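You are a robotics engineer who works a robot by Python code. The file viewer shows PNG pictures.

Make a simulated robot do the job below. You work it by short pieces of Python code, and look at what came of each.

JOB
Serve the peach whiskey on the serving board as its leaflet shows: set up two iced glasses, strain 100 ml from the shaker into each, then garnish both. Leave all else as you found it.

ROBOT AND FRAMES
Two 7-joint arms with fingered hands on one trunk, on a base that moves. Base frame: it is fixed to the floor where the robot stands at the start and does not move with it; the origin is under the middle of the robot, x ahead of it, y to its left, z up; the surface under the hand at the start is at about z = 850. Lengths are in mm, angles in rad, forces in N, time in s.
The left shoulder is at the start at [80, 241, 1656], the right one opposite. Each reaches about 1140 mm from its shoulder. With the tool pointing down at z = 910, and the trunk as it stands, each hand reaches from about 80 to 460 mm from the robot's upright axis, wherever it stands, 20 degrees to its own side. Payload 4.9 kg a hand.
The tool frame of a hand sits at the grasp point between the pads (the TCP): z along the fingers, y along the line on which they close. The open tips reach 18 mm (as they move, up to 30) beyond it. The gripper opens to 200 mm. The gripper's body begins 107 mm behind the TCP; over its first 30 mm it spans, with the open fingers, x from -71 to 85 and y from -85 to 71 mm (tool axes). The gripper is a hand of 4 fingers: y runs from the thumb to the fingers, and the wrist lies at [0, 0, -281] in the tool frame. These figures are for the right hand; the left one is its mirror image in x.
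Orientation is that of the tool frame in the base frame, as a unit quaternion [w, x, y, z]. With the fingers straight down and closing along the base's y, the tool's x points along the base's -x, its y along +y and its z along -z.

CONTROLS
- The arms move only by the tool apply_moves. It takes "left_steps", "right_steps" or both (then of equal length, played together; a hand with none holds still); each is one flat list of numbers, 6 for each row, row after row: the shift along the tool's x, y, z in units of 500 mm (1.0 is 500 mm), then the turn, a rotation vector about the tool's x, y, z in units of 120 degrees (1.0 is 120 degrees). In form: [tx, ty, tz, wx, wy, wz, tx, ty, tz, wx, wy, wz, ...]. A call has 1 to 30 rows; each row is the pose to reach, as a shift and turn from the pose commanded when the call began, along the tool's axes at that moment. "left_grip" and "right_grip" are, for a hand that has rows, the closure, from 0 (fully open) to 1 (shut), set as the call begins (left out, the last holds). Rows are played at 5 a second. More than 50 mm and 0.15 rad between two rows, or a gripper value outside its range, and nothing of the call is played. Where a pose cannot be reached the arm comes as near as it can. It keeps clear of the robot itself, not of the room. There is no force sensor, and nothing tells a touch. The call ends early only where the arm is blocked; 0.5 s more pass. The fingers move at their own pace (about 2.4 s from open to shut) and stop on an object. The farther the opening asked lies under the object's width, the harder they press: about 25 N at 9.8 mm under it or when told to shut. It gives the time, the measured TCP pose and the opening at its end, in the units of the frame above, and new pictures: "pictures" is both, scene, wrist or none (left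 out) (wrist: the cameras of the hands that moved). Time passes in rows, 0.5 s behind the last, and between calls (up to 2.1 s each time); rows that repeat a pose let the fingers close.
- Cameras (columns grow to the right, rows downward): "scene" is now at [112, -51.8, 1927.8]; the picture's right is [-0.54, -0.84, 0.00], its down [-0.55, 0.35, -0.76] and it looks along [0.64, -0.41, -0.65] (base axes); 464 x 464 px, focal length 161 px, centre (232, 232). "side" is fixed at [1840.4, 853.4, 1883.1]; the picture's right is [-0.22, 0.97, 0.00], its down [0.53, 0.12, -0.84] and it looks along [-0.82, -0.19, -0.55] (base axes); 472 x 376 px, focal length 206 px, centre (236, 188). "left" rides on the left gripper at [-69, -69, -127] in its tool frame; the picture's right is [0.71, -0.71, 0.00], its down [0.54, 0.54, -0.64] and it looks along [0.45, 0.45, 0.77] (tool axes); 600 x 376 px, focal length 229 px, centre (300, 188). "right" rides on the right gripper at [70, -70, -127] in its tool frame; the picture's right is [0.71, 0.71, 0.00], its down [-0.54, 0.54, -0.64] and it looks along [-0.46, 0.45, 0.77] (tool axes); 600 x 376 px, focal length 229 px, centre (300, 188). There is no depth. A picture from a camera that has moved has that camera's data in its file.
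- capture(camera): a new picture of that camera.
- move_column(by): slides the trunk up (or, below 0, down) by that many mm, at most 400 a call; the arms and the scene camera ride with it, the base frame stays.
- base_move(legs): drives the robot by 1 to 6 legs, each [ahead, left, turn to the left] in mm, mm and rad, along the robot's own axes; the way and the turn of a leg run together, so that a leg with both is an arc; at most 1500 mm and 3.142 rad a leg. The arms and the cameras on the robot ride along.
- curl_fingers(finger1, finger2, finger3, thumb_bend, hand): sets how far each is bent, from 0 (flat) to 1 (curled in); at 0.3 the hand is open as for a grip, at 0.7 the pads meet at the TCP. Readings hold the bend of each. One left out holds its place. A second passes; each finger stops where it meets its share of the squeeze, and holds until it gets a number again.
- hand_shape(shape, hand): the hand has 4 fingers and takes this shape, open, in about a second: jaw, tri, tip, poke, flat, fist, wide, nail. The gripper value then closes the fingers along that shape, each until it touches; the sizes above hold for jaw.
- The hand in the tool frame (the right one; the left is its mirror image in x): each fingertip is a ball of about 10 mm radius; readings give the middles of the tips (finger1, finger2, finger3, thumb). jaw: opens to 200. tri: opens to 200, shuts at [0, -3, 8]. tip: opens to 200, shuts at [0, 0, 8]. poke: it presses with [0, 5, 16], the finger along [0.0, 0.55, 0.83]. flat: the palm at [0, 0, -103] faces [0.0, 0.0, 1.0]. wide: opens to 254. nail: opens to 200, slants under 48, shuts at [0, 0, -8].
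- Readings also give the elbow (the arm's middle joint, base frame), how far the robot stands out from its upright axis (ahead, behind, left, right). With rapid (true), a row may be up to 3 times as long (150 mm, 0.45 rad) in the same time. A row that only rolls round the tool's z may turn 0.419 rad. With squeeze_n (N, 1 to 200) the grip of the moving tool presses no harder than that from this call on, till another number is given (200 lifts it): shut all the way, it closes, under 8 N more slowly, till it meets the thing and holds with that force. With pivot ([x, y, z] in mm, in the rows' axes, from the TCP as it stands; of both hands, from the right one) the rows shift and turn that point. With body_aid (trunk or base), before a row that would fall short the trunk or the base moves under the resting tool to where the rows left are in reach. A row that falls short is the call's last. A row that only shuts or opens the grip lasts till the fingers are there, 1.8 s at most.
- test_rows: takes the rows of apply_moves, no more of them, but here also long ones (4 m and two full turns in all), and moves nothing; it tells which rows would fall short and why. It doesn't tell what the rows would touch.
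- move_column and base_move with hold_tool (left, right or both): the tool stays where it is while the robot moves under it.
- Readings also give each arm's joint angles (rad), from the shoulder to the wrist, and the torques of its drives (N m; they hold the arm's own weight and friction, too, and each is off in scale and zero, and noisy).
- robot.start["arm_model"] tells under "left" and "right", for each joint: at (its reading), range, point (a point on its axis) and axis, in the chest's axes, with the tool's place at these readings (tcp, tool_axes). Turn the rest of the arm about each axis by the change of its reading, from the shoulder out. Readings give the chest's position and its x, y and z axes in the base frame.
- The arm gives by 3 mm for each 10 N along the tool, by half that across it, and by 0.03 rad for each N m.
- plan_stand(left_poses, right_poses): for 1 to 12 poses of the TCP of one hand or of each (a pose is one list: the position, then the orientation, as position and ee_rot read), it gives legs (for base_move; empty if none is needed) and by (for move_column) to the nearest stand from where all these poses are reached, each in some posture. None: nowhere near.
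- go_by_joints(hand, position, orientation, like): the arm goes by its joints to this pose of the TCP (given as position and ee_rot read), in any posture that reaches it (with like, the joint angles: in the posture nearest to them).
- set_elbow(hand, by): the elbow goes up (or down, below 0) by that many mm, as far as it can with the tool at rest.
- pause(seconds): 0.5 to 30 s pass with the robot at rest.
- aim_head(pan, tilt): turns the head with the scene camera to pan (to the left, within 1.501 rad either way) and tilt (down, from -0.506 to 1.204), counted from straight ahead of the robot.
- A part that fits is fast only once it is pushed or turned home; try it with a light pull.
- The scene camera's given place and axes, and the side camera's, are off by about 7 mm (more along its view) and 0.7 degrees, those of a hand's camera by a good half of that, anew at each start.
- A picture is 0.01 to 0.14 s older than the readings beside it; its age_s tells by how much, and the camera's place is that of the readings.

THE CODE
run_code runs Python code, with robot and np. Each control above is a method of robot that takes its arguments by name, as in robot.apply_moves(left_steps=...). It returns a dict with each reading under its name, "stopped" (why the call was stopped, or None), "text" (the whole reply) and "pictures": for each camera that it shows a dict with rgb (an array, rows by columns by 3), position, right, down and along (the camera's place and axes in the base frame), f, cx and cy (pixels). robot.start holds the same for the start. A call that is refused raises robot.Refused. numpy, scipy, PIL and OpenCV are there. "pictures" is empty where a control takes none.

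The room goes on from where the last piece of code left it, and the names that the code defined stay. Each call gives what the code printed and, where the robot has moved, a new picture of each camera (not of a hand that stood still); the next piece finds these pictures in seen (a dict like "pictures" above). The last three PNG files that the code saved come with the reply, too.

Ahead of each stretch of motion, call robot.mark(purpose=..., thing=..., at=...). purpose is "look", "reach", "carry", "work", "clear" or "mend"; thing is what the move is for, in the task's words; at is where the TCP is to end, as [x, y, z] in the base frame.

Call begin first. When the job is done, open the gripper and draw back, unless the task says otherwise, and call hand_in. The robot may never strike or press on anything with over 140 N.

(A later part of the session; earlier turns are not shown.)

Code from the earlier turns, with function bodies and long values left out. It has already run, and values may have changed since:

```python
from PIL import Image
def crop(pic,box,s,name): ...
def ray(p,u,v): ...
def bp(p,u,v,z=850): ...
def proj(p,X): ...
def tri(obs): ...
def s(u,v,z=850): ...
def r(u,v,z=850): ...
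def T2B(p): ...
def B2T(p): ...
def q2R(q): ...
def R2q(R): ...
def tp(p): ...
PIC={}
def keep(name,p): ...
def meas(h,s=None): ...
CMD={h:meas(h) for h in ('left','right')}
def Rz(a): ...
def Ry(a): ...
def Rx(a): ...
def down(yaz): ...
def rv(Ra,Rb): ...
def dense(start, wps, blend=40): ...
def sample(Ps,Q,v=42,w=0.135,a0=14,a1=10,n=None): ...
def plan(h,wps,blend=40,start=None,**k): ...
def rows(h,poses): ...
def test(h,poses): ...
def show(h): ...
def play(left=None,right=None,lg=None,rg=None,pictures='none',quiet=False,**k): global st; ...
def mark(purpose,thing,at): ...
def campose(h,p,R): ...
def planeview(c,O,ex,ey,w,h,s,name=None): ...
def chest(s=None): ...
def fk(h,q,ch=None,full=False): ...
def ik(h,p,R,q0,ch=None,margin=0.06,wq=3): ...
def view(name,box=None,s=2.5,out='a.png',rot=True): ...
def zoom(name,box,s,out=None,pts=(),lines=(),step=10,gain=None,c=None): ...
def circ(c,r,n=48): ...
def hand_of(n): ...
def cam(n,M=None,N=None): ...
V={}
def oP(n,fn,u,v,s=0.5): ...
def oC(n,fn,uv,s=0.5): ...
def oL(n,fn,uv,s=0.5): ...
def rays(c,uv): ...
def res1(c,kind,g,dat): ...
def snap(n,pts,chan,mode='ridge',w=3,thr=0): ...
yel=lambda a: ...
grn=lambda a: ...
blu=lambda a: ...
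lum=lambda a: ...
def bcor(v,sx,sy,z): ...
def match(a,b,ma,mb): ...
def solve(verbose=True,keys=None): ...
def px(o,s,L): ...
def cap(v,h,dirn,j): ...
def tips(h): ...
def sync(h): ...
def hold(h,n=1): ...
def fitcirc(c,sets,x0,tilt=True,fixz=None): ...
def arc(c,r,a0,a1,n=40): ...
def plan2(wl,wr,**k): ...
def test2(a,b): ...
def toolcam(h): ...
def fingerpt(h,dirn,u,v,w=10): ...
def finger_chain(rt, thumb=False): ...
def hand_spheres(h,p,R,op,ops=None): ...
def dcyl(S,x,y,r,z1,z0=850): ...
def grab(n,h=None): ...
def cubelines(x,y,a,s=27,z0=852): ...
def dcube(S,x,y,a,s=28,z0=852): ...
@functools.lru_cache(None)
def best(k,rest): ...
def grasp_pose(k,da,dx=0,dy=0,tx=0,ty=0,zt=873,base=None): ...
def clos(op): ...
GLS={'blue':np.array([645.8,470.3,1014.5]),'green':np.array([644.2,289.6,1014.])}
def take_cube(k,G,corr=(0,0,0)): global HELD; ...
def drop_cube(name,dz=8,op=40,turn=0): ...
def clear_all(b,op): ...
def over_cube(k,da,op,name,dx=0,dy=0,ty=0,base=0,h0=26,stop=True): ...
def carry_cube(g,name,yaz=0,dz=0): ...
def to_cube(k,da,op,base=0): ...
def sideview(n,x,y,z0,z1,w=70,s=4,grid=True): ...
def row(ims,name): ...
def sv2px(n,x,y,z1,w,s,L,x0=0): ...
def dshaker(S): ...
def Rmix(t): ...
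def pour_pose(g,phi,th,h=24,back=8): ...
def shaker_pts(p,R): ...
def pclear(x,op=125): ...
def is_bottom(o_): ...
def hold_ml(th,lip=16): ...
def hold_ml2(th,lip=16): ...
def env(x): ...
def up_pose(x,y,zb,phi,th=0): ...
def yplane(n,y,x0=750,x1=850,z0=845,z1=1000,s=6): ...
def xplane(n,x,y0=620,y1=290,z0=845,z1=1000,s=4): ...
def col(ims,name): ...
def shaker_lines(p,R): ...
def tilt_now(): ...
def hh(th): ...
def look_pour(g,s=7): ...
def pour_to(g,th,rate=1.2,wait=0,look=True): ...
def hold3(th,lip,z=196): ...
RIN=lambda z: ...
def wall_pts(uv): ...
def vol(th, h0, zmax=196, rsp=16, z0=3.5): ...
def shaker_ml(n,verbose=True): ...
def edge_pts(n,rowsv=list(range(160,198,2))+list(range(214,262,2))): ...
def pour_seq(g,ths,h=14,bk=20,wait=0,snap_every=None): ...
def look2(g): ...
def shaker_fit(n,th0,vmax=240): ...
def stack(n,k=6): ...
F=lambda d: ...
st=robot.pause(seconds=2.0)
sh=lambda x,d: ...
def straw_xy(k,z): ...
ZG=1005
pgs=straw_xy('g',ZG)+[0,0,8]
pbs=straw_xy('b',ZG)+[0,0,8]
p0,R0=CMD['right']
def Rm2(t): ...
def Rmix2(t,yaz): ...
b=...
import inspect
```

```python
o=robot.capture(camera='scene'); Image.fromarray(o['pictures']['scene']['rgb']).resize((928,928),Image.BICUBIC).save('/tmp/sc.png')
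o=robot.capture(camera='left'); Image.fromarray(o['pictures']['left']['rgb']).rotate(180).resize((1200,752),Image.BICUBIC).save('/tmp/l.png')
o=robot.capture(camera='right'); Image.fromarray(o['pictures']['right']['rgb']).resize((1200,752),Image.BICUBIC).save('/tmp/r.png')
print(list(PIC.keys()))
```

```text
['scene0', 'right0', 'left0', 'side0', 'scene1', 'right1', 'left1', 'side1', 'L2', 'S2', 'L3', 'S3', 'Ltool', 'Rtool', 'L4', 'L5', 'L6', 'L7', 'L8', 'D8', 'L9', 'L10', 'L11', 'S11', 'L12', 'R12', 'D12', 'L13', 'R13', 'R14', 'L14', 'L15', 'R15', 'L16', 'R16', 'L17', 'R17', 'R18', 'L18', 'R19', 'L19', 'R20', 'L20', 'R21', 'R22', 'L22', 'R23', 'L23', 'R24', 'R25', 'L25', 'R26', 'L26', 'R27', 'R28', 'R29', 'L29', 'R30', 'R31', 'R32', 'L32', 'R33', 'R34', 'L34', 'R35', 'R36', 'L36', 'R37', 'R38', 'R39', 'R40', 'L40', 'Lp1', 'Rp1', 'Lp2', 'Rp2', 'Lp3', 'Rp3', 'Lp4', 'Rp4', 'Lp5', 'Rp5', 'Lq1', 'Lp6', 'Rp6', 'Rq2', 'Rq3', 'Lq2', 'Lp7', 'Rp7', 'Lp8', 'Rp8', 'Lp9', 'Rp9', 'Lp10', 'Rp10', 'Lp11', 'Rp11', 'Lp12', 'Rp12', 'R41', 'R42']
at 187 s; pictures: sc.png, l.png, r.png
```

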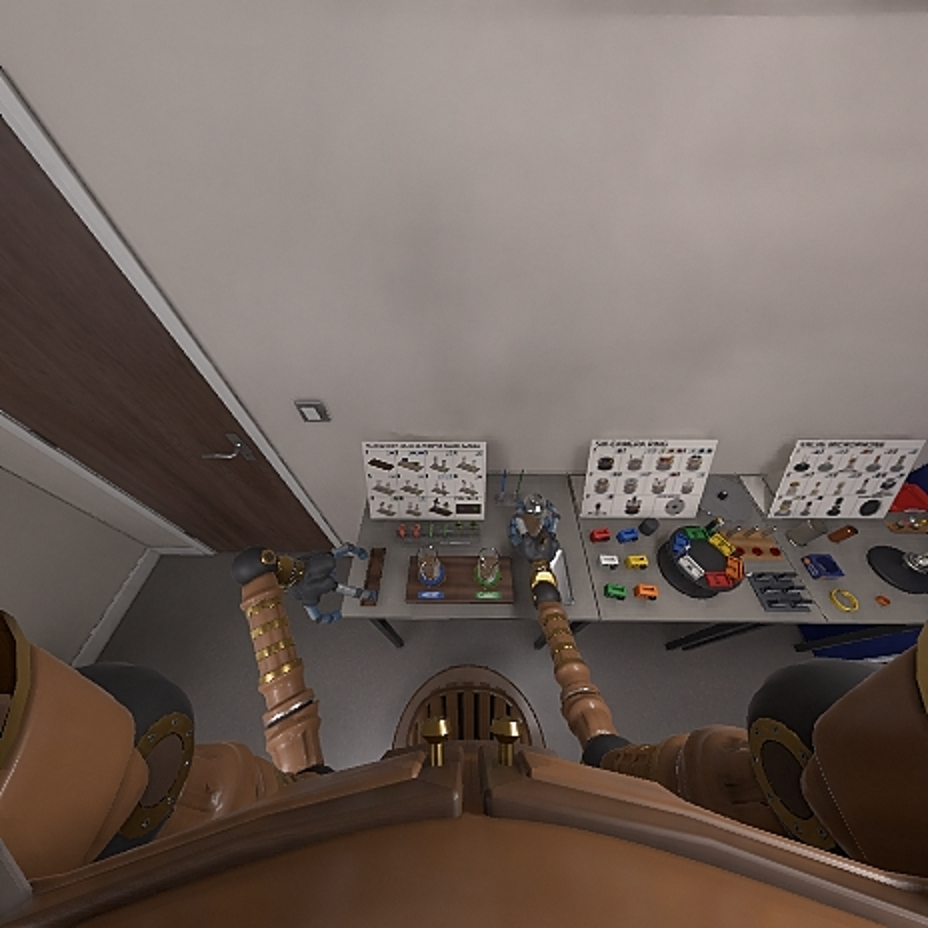

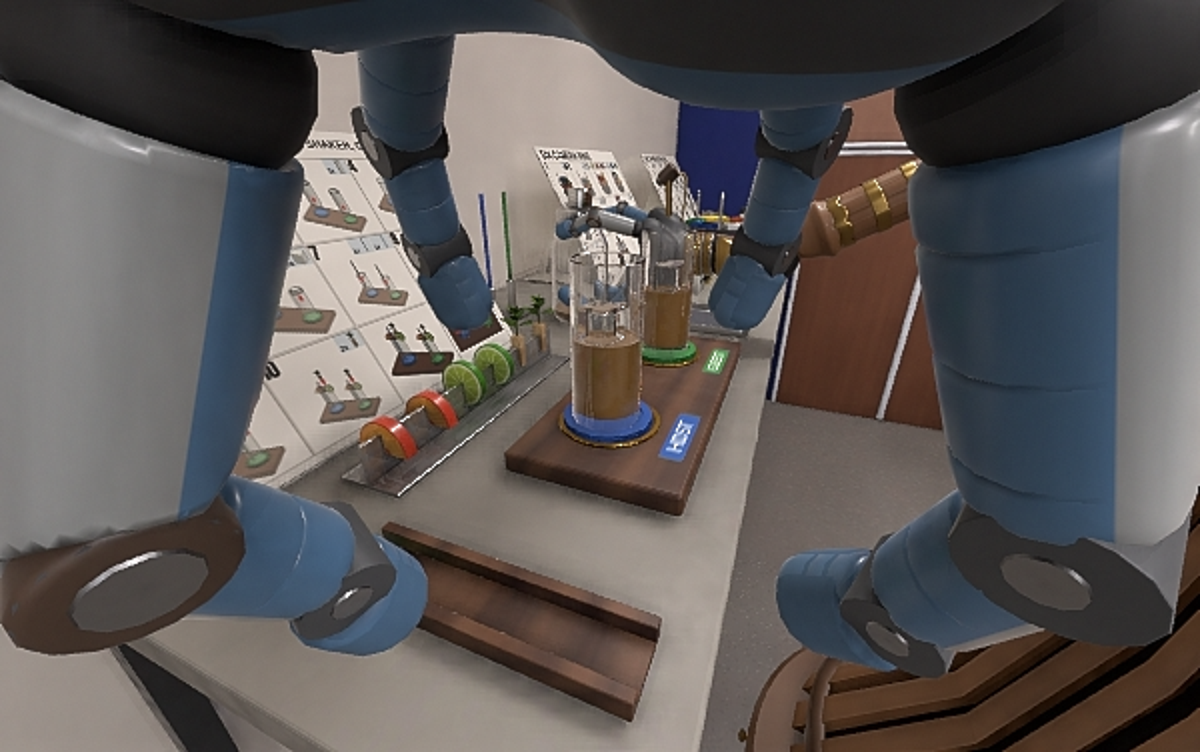

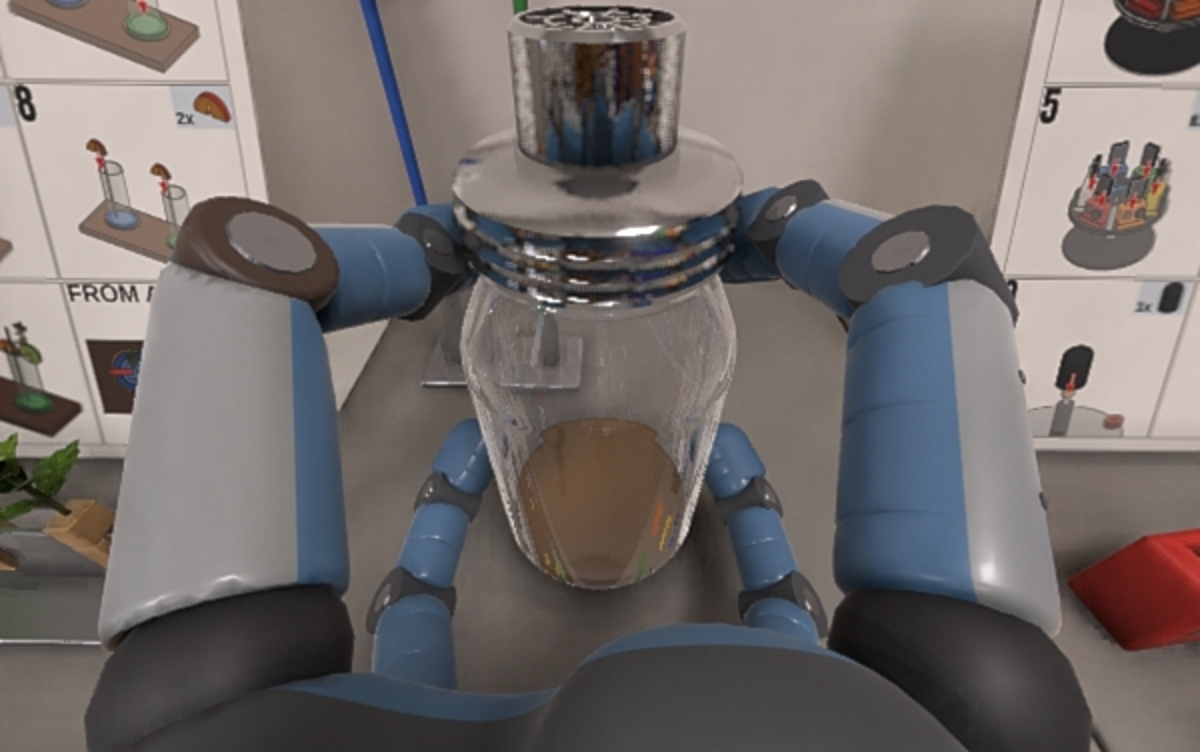

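```python
for i,(p,R) in enumerate(b):
    op=158 if i<8 else max(24,158-16*(i-7))
    S=hand_spheres('right',p,R,op)
    print(i,op,round(dshaker(S),1),round(dcyl(S,*GLS['green'][:2],30,1016),1),round(dcyl(S,935.8,166,3,1045),1),round(dcyl(S,935.6,225,3,1045),1),round((S[0][:,2]-S[1]).min(),1))
ims=[Image.fromarray(PIC[n]['rgb']).rotate(180) for n in ('L2','L3','L4','L5','L6','L7','L8','L9','L10')]
W=Image.new('RGB',(1800,376*3))
for i,im in enumerate(ims): W.paste(im,((i%3)*600,(i//3)*376))
W.save('/tmp/m.png')
```

```text
0 158 8.0 63.5 102.8 102.1 874.5
1 158 14.1 61.7 121.4 120.8 877.2
2 158 30.5 62.0 149.3 148.7 882.2
3 158 52.4 61.0 174.0 172.7 898.3
4 158 57.5 69.7 174.0 171.8 916.7
5 158 63.2 79.7 174.4 171.6 935.4
6 158 70.0 90.2 176.1 173.0 955.7
7 158 74.7 99.6 170.1 170.3 974.1
8 142 70.0 109.7 152.8 162.7 995.5
9 126 55.6 122.4 135.6 153.5 1015.9
10 110 46.6 138.1 121.7 144.9 1036.5
11 94 41.8 153.8 111.0 133.7 1056.8
12 78 37.9 169.6 102.9 123.8 1076.0
13 62 41.8 185.0 91.7 111.4 1088.4
14 46 45.7 199.9 76.3 95.4 1092.3
15 30 50.7 216.6 62.1 81.1 1092.9
16 24 61.3 231.9 52.3 69.6 1091.8
17 24 67.9 242.0 44.0 59.1 1086.2
18 24 68.5 245.3 32.8 47.7 1073.4
19 24 60.2 239.2 20.6 39.1 1059.1
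20 24 57.0 236.5 15.7 35.8 1052.5
at 187 s; pictures: m.png
```

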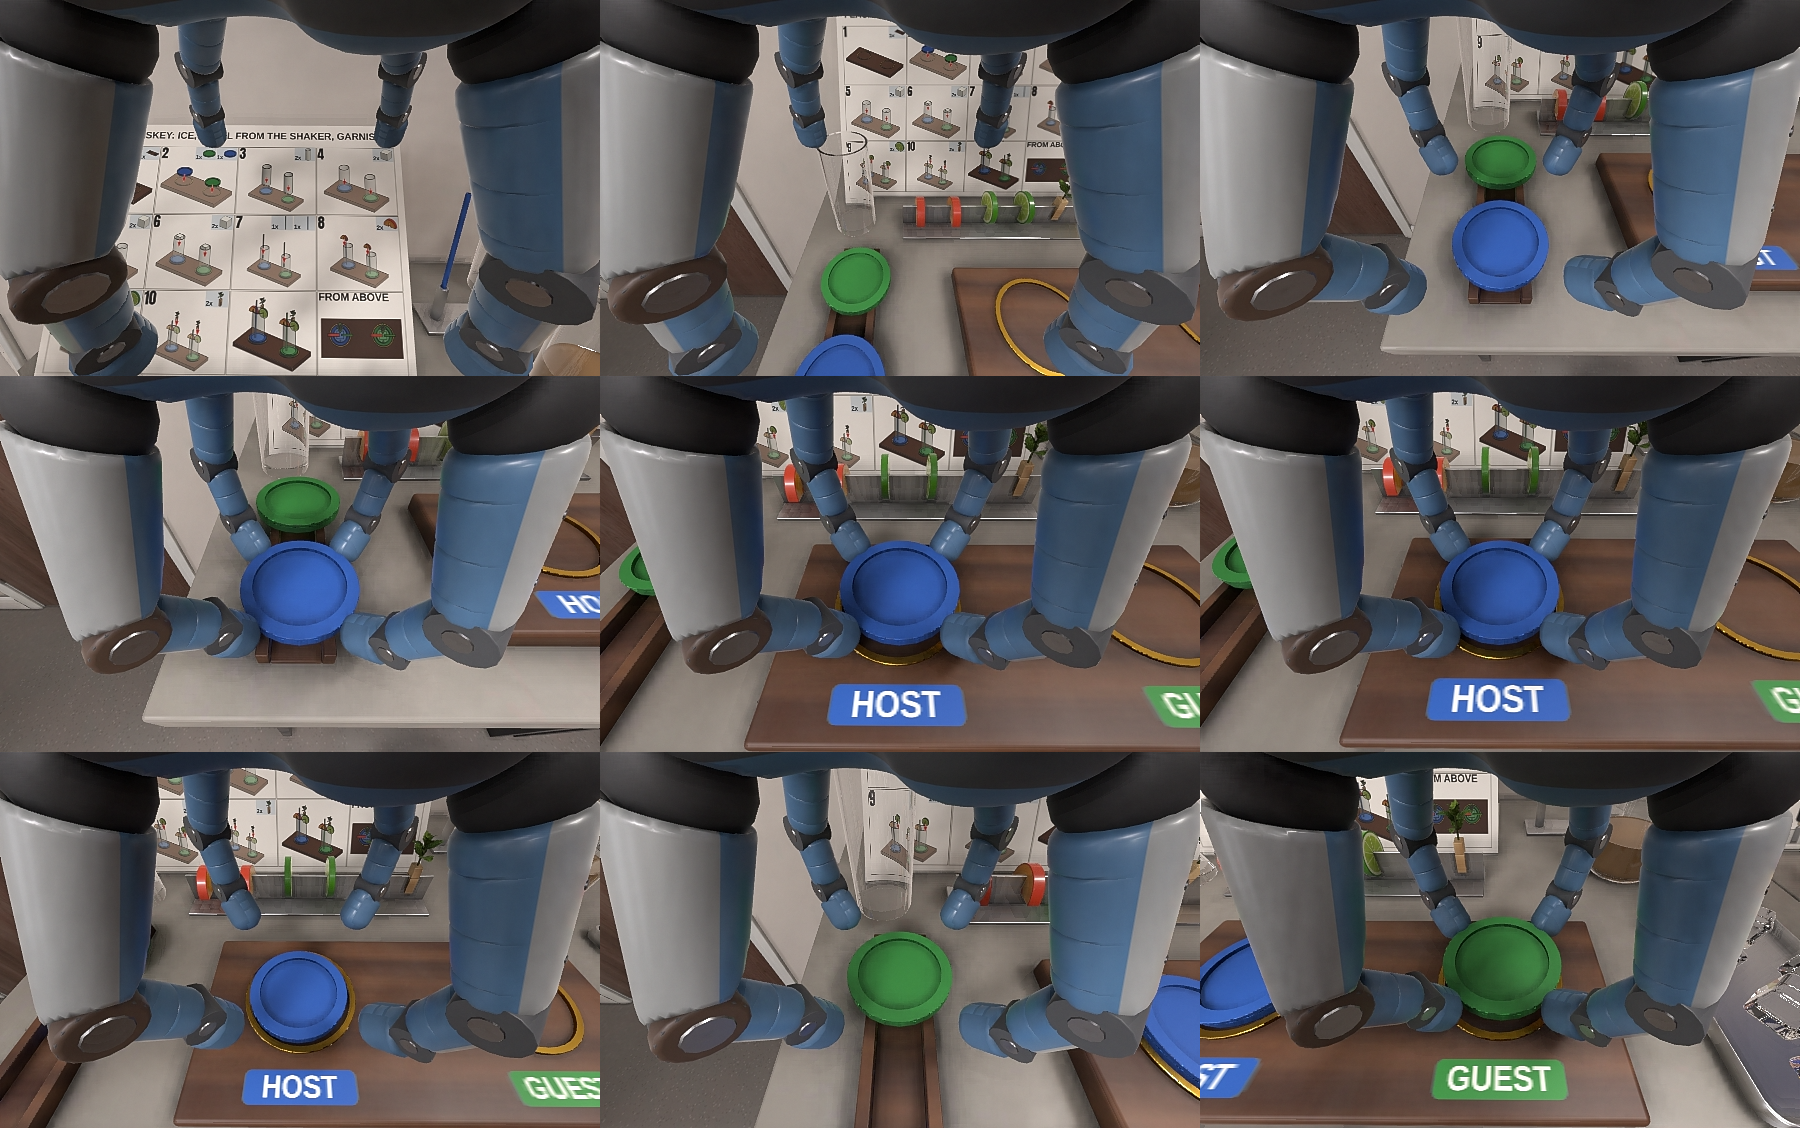

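```python
im=Image.fromarray(PIC['L2']['rgb']).rotate(180)
im.crop((140,210,410,376)).resize((270*6,166*6),Image.LANCZOS).save('/tmp/a.png')
im.crop((315,310,410,366)).resize((95*14,56*14),Image.BICUBIC).save('/tmp/b.png')
```

```text
at 187 s; pictures: a.png, b.png
```

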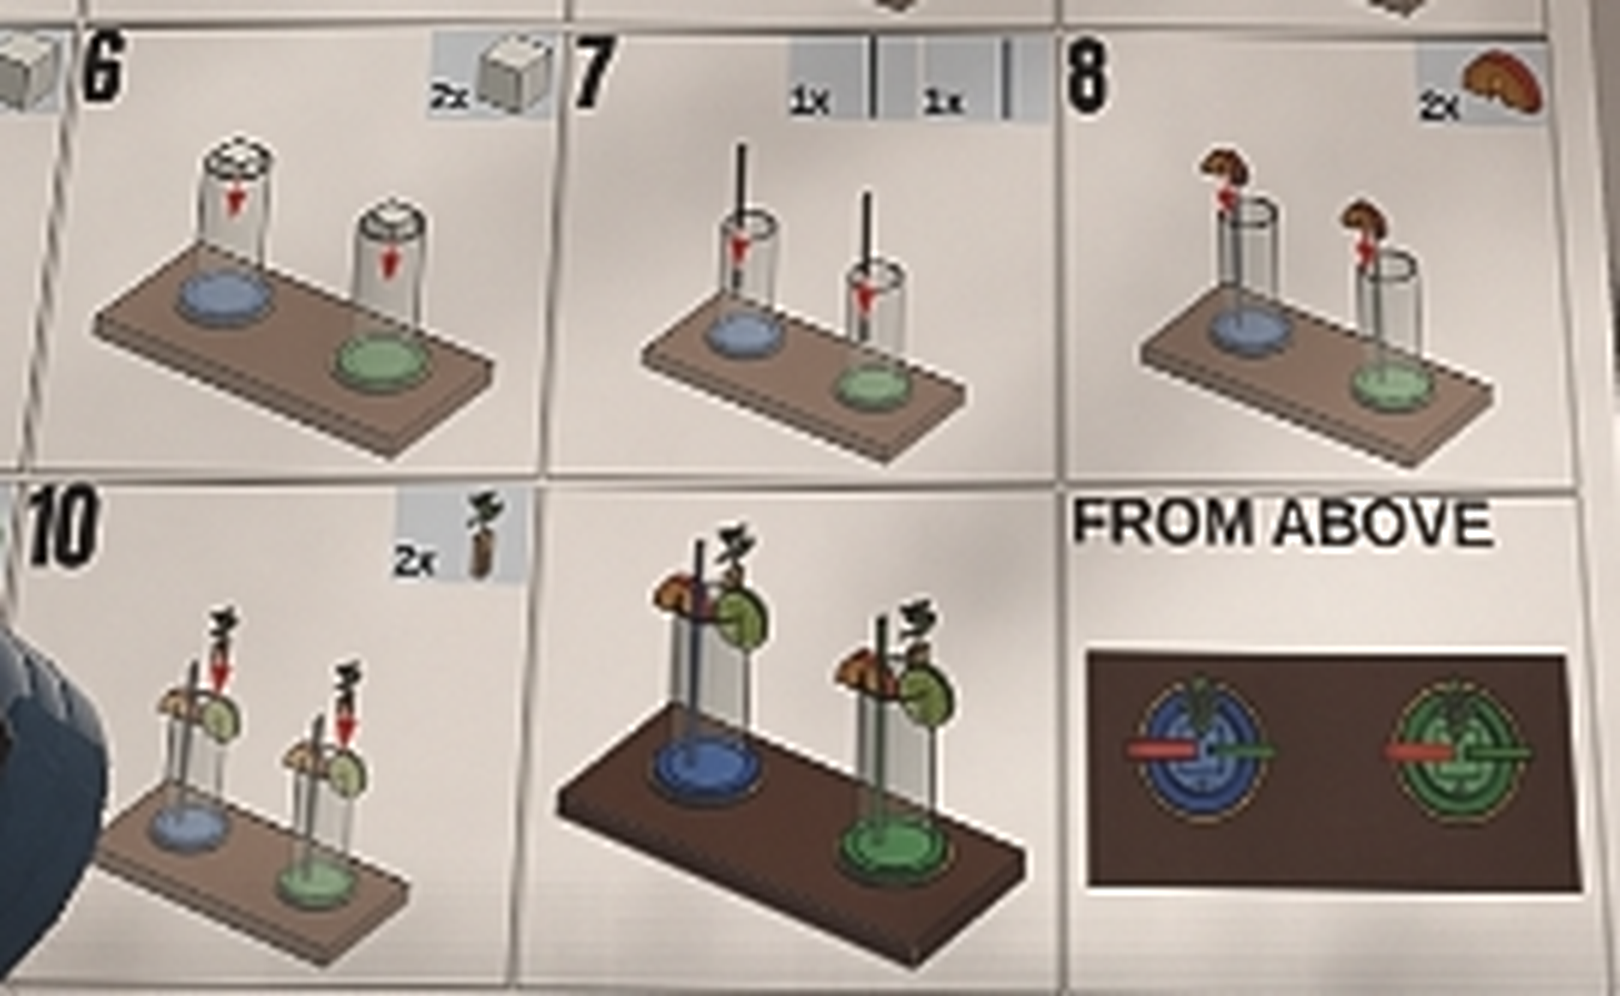

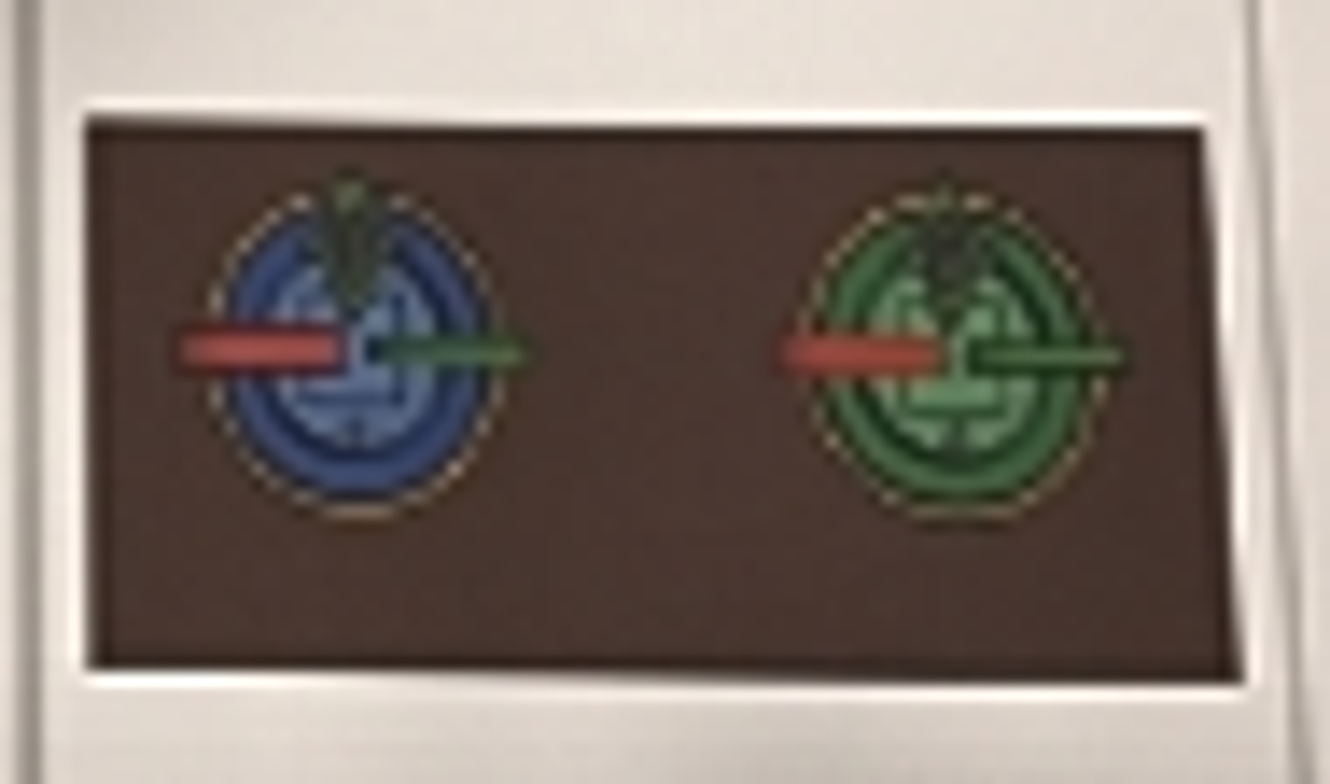

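```python
o=test('right',b)
assert 'short' not in o['text']
mark('clear','shaker',b[7][0])
play(right=hold('right'),rg=clos(158))
play(right=b[:8],pictures='wrist');grab('R43')
mark('reach','green straw',pgs)
play(right=b[8:],rg=clos(26),pictures='wrist');grab('R44')
Image.fromarray(PIC['R43']['rgb']).resize((1200,752),Image.BICUBIC).save('/tmp/a.png')
zoom('R44',(150,40,450,300),4,'/tmp/b.png',lines=[np.array([straw_xy(k,z) for z in range(860,1046,5)]) for k in 'gb'],c=cam('R44'))
print(tips('right'))
```

```text
every row is in reach
right fingertips at the last pose, as now bent (base frame): [[900.0, -430.0, 1063.0], [854.0, -509.0, 1063.0], [774.0, -445.0, 1063.0], [836.0, -382.0, 1064.0]]
right at [820.5 134.  950.7] err [-0.5  0.5  1.1] rot err(deg) [-0.3  0.1  0.1] open 161.3 jaw q [0.09, -0.19, -0.11, 1.24, 0.08, 0.45, 2.26] elbow [ 201.   116.4 1209.7] t 188.7
right at [ 737.6  121.7 1061.4] err [ 0.3 -0.1 -0.1] rot err(deg) [0.1 0.3 0. ] open 159.6 jaw q [-0.15, -0.46, 0.08, 2.06, -0.07, -0.58, 1.99] elbow [  85.6   80.8 1235.7] t 191.4
right at [ 935.3  168.7 1069.7] err [-0.4  2.7 -1.3] rot err(deg) [ 0.1  0.1 -0.1] open 27.2 jaw q [-0.18, 0.58, 0.18, 1.21, -0.1, -1.78, 0.8] elbow [ 518.4  155.2 1306.4] t 194.9
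right tips tool [[23.8, -0.1, 8.3], [0.1, 21.6, 7.7], [-22.8, 0.3, 8.1], [0.3, -23.1, 8.1]] bend [0.65, 0.65, 0.65, 0.65]
[[ 952.1  185.5 1061.4]
 [ 950.6  153.4 1062. ]
 [ 919.4  152.4 1061.6]
 [ 919.2  185.3 1061.6]]
at 195 s; pictures: scene, right, side, a.png, b.png
```

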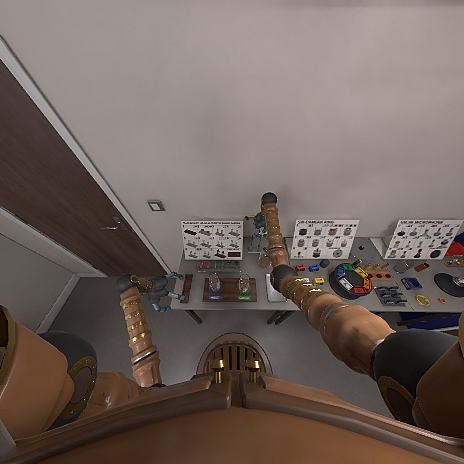

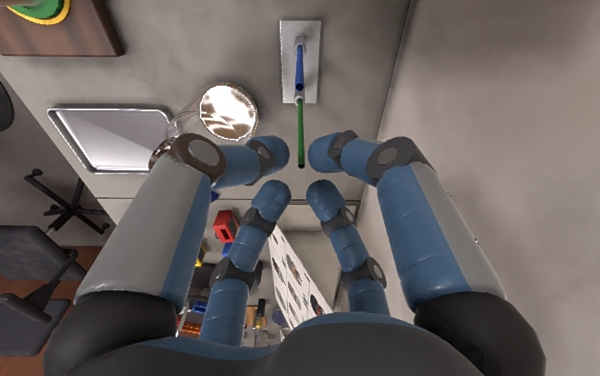

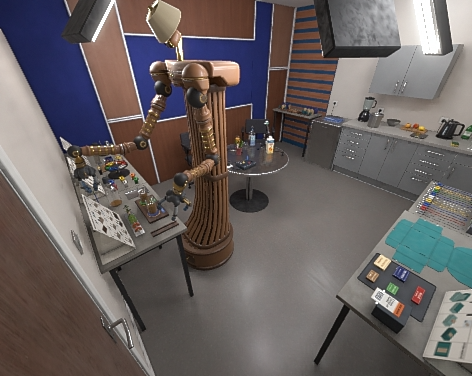

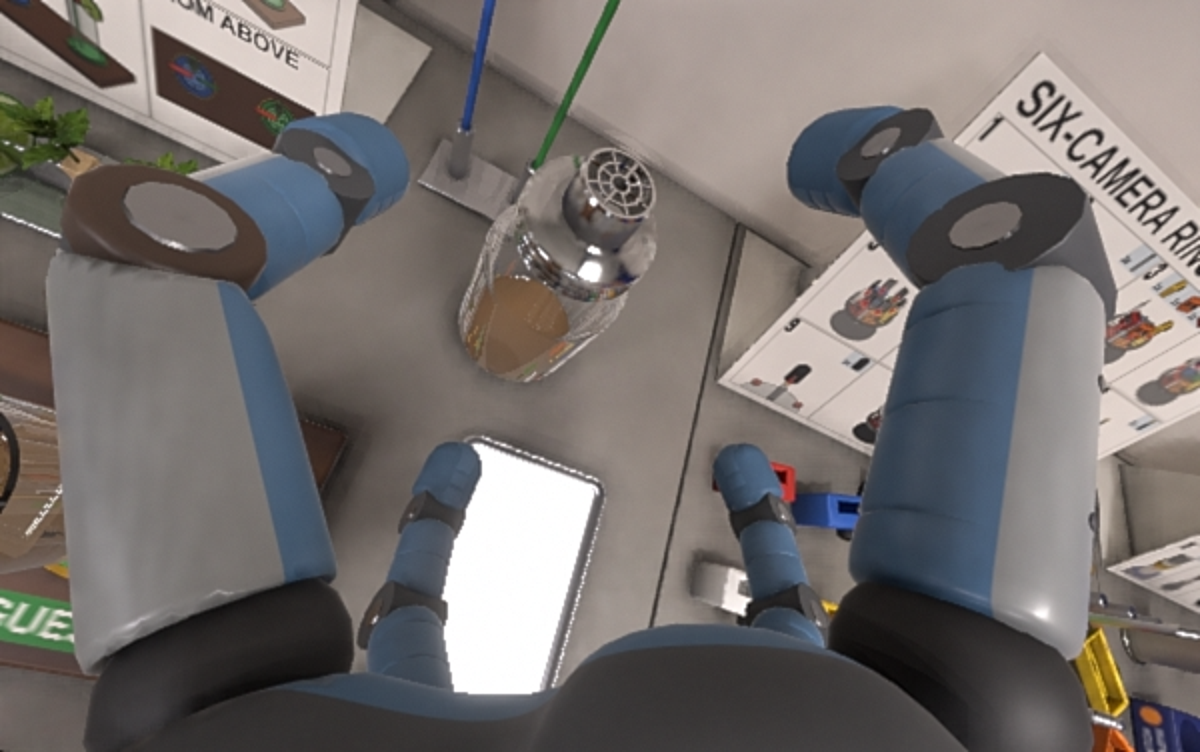

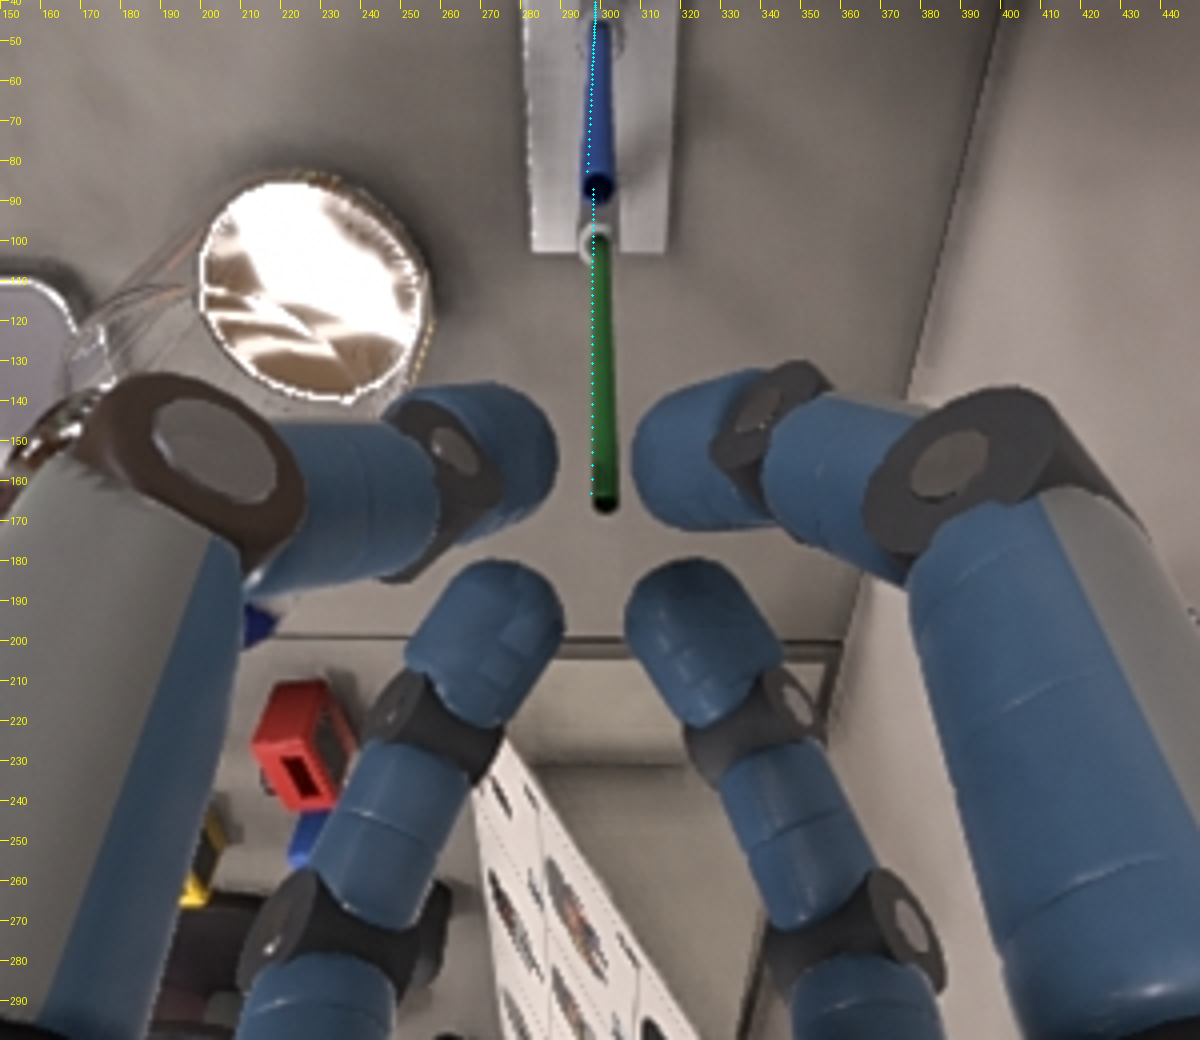

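```python
o=robot.capture(camera='right');st=o;grab('R45');show('right')
print({k:round(V[k],1) for k in V if k[0] in 'st' and len(k)<=3})
zoom('R45',(270,30,330,190),7,'/tmp/b.png',lines=[np.array([straw_xy(k,z) for z in range(865,1046,20)]) for k in 'gb'],c=cam('R45'))
for n in ('R44','R45'):
    print(n,bp(cam(n),301.3,165.8,1045),bp(cam(n),299.3,86.5,1045))
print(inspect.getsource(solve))
print([o for o in oP if o[1][0] in 'st'] if isinstance(oP[0][1],str) else oP[:5])
print(oL[:3])
```

```text
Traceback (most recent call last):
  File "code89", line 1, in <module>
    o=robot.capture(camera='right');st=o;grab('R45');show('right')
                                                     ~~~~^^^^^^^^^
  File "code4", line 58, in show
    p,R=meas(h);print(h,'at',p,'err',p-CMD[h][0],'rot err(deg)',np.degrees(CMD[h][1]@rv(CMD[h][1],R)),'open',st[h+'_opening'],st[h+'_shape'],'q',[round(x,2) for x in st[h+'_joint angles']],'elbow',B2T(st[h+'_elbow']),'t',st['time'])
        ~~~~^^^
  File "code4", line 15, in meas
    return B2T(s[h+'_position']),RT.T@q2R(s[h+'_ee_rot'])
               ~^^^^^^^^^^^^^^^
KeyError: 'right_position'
at 195 s; pictures: none, as the robot has not moved
```

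```python
st=dict(PIC['R44']['st']);st['pictures']={}
grab('R45')
print(cam('R44')['position'],cam('R45')['position'])
print({k:round(V[k],1) for k in V if k[0] in 'st' and len(k)<=3})
zoom('R45',(270,30,330,190),7,'/tmp/b.png',lines=[np.array([straw_xy(k,z) for z in range(865,1046,20)]) for k in 'gb'],c=cam('R45'))
for n in ('R44','R45'):
    print(n,bp(cam(n),301.3,165.8,1045),bp(cam(n),299.3,86.5,1045))
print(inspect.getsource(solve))
print(len(oP),oP[-12:])
print(len(oL),oL[-3:])
```

```text
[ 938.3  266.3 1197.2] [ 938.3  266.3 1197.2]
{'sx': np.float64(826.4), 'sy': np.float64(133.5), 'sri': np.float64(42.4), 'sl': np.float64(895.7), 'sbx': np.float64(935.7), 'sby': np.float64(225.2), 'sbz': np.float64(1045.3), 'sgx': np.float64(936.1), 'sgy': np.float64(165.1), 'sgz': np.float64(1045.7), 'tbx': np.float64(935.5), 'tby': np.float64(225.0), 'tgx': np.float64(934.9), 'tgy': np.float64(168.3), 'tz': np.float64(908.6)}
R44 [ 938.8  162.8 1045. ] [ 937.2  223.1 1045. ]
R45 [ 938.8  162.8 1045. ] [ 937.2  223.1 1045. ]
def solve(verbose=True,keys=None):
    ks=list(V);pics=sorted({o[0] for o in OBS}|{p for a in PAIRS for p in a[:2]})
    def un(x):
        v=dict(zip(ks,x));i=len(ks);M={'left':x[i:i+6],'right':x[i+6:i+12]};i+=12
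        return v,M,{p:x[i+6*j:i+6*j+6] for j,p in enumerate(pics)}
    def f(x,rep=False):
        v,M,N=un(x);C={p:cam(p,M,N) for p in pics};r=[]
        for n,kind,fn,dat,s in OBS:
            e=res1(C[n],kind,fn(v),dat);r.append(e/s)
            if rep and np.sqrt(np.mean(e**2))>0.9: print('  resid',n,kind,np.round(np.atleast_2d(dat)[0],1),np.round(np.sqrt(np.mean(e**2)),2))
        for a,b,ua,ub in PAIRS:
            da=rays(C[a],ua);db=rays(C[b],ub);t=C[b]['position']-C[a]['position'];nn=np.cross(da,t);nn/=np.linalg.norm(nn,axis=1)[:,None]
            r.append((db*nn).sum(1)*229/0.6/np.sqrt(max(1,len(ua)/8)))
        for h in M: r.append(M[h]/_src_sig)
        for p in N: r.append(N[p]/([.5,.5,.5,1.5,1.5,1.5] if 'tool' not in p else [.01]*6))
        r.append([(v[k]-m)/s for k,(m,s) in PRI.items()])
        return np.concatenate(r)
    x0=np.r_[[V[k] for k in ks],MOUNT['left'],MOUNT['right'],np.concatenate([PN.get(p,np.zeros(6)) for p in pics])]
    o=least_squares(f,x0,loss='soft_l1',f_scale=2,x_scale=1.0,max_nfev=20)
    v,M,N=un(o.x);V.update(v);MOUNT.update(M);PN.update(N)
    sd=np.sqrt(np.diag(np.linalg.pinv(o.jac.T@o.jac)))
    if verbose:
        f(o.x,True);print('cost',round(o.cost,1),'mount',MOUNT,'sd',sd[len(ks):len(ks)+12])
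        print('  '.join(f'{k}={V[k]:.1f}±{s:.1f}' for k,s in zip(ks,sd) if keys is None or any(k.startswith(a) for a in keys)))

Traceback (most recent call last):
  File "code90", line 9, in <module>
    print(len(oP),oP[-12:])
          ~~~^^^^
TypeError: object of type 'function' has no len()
at 195 s; pictures: b.png
```

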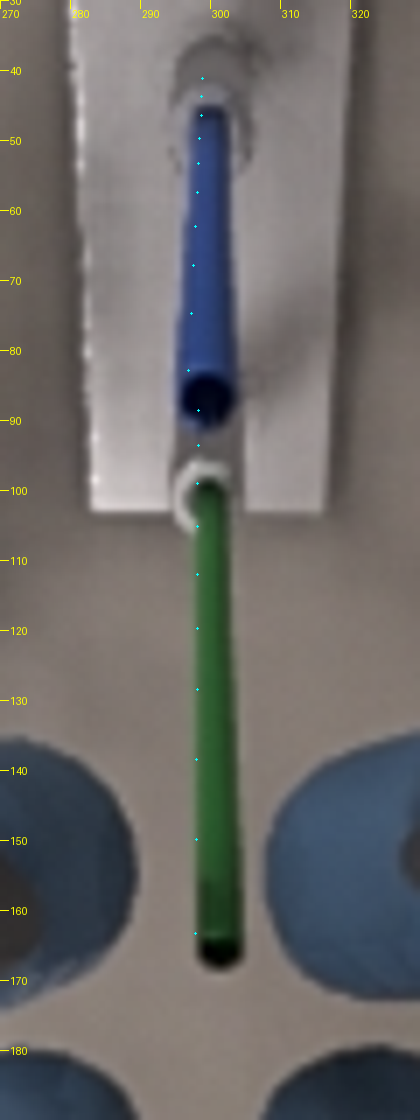

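```python
pgs=np.array([937.4,164.0,1013])
b=plan('right',[(pgs+[0,-0.5,40],down(-45)),(pgs,down(-45))],blend=10,v=25)
mark('reach','green straw',pgs)
play(right=b)
play(right=hold('right'),rg=1.0,squeeze_n=8,pictures='wrist');grab('R46')
print(tips('right'))
zoom('R46',(200,20,400,260),4,'/tmp/b.png',lines=[np.array([[pgs[0],pgs[1],z] for z in range(865,1046,10)])],c=cam('R46'))
```

```text
right at [ 937.3  164.3 1012.8] err [-0.1  0.3 -0.2] rot err(deg) [ 0.1  0.1 -0.1] open 27.2 jaw q [-0.17, 0.58, 0.18, 1.08, -0.1, -1.65, 0.8] elbow [ 518.6  152.9 1308.2] t 196.2
right at [ 937.2  164.4 1013. ] err [-0.2  0.4  0. ] rot err(deg) [ 0.1  0.1 -0. ] open 0.1 jaw q [-0.17, 0.58, 0.18, 1.08, -0.1, -1.65, 0.8] elbow [ 517.3  149.  1305.3] t 197.7
right tips tool [[11.1, -0.1, 9.0], [0.2, 12.5, 9.4], [-11.1, 0.4, 8.7], [-0.3, -9.0, 9.2]] bend [0.69, 0.69, 0.69, 0.7]
[[ 945.   172.4 1004. ]
 [ 946.2  155.7 1003.6]
 [ 929.6  156.3 1004.3]
 [ 930.6  170.6 1003.8]]
at 198 s; pictures: scene, right, side, b.png
```

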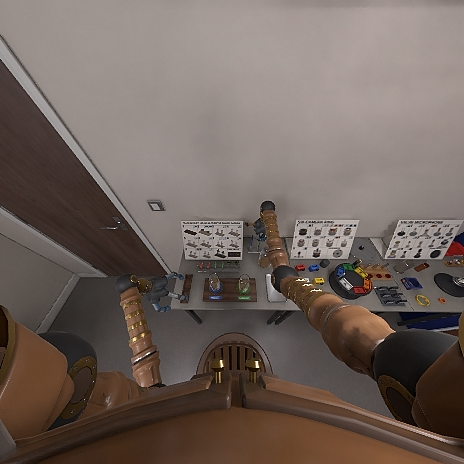

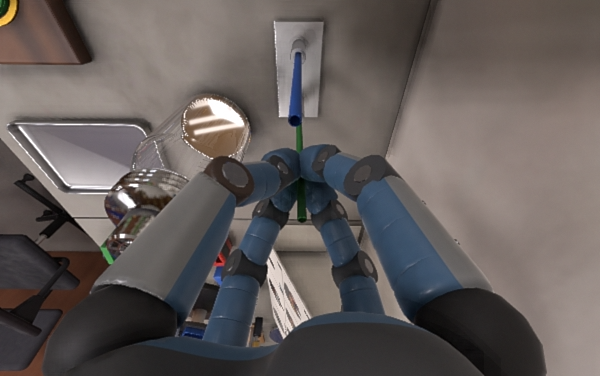

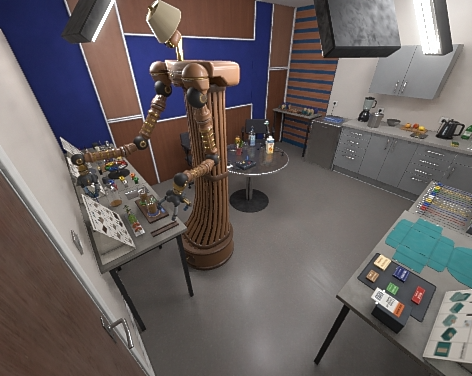

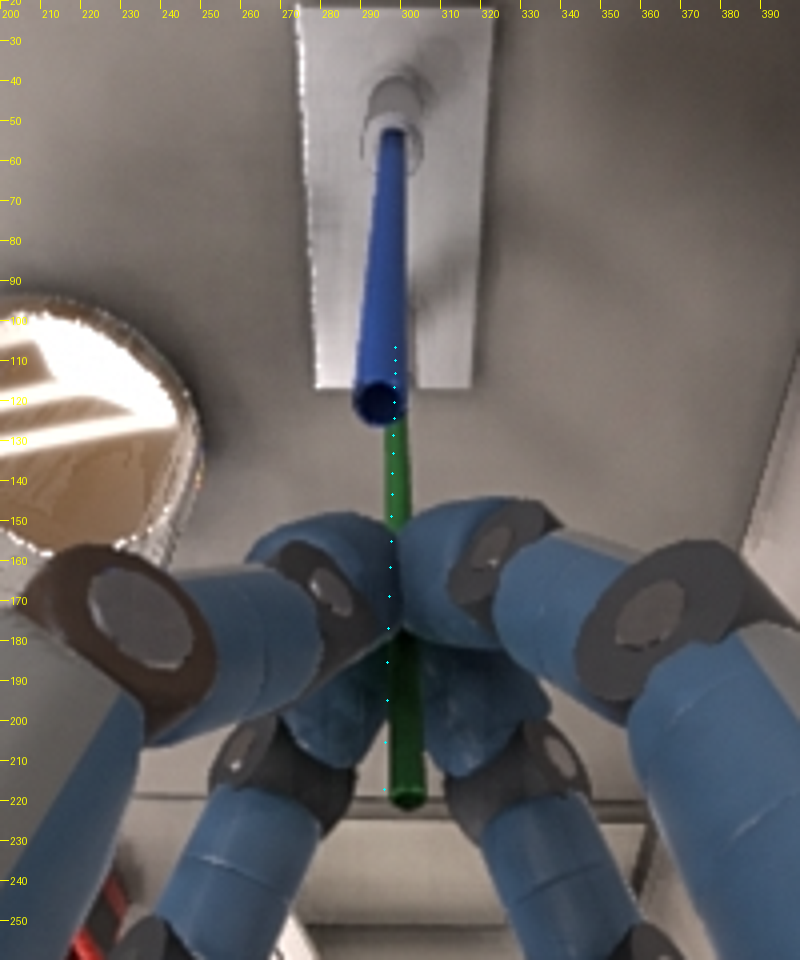

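```python
gx,gy,gz=GLS['green']
pa=np.array([gx-18,gy,1186])
b=plan('right',[(pgs+[1,0,85],down(-45)),([860,196,1190],down(-45)),([700,260,1195],down(-45)),(pa,down(-45))],blend=30,v=40)
o=test('right',b);assert 'short' not in o['text']
for p,R in b: print(np.round(p),round(dshaker((np.array([p+[0,0,-z] for z in range(0,160,5)]),np.full(32,3.))),0))
mark('carry','green straw',pa)
play(right=b[:],pictures='wrist');grab('R47');grab('L47')
ln=[np.array([[pa[0],pa[1],z] for z in np.arange(1186-158,1186+33,10)]),circ([gx,gy,gz],28.3)]
zoom('R47',(220,40,380,250),5,'/tmp/b.png',lines=ln,c=cam('R47'))
im=zoom('L47',(200,160,400,376),5,None,lines=ln,c=cam('L47'));im.save('/tmp/a.png')
```

```text
every row is in reach
right fingertips at the last pose, as now bent (base frame): [[684.0, -150.0, 1177.0], [674.0, -163.0, 1177.0], [662.0, -153.0, 1177.0], [672.0, -142.0, 1177.0]]
[ 938.  164. 1026.] 67.0
[ 938.  164. 1051.] 67.0
[ 936.  165. 1086.] 66.0
[ 920.  171. 1119.] 53.0
[ 897.  181. 1147.] 44.0
[ 873.  191. 1174.] 34.0
[ 842.  203. 1190.] 36.0
[ 807.  217. 1192.] 50.0
[ 772.  231. 1193.] 75.0
[ 738.  245. 1194.] 105.0
[ 703.  259. 1194.] 138.0
[ 672.  271. 1192.] 169.0
[ 648.  281. 1189.] 192.0
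[ 633.  287. 1187.] 208.0
[ 626.  290. 1186.] 215.0
right at [ 625.5  289.5 1186.6] err [-0.7 -0.1  0.6] rot err(deg) [-0.1  0.1  0.1] open 0.1 jaw q [-1.62, 0.99, 1.76, 2.21, -1.0, -1.77, 0.21] elbow [ 261.9  483.3 1407.1] t 201.8
at 202 s; pictures: scene, right, side, b.png, a.png
```

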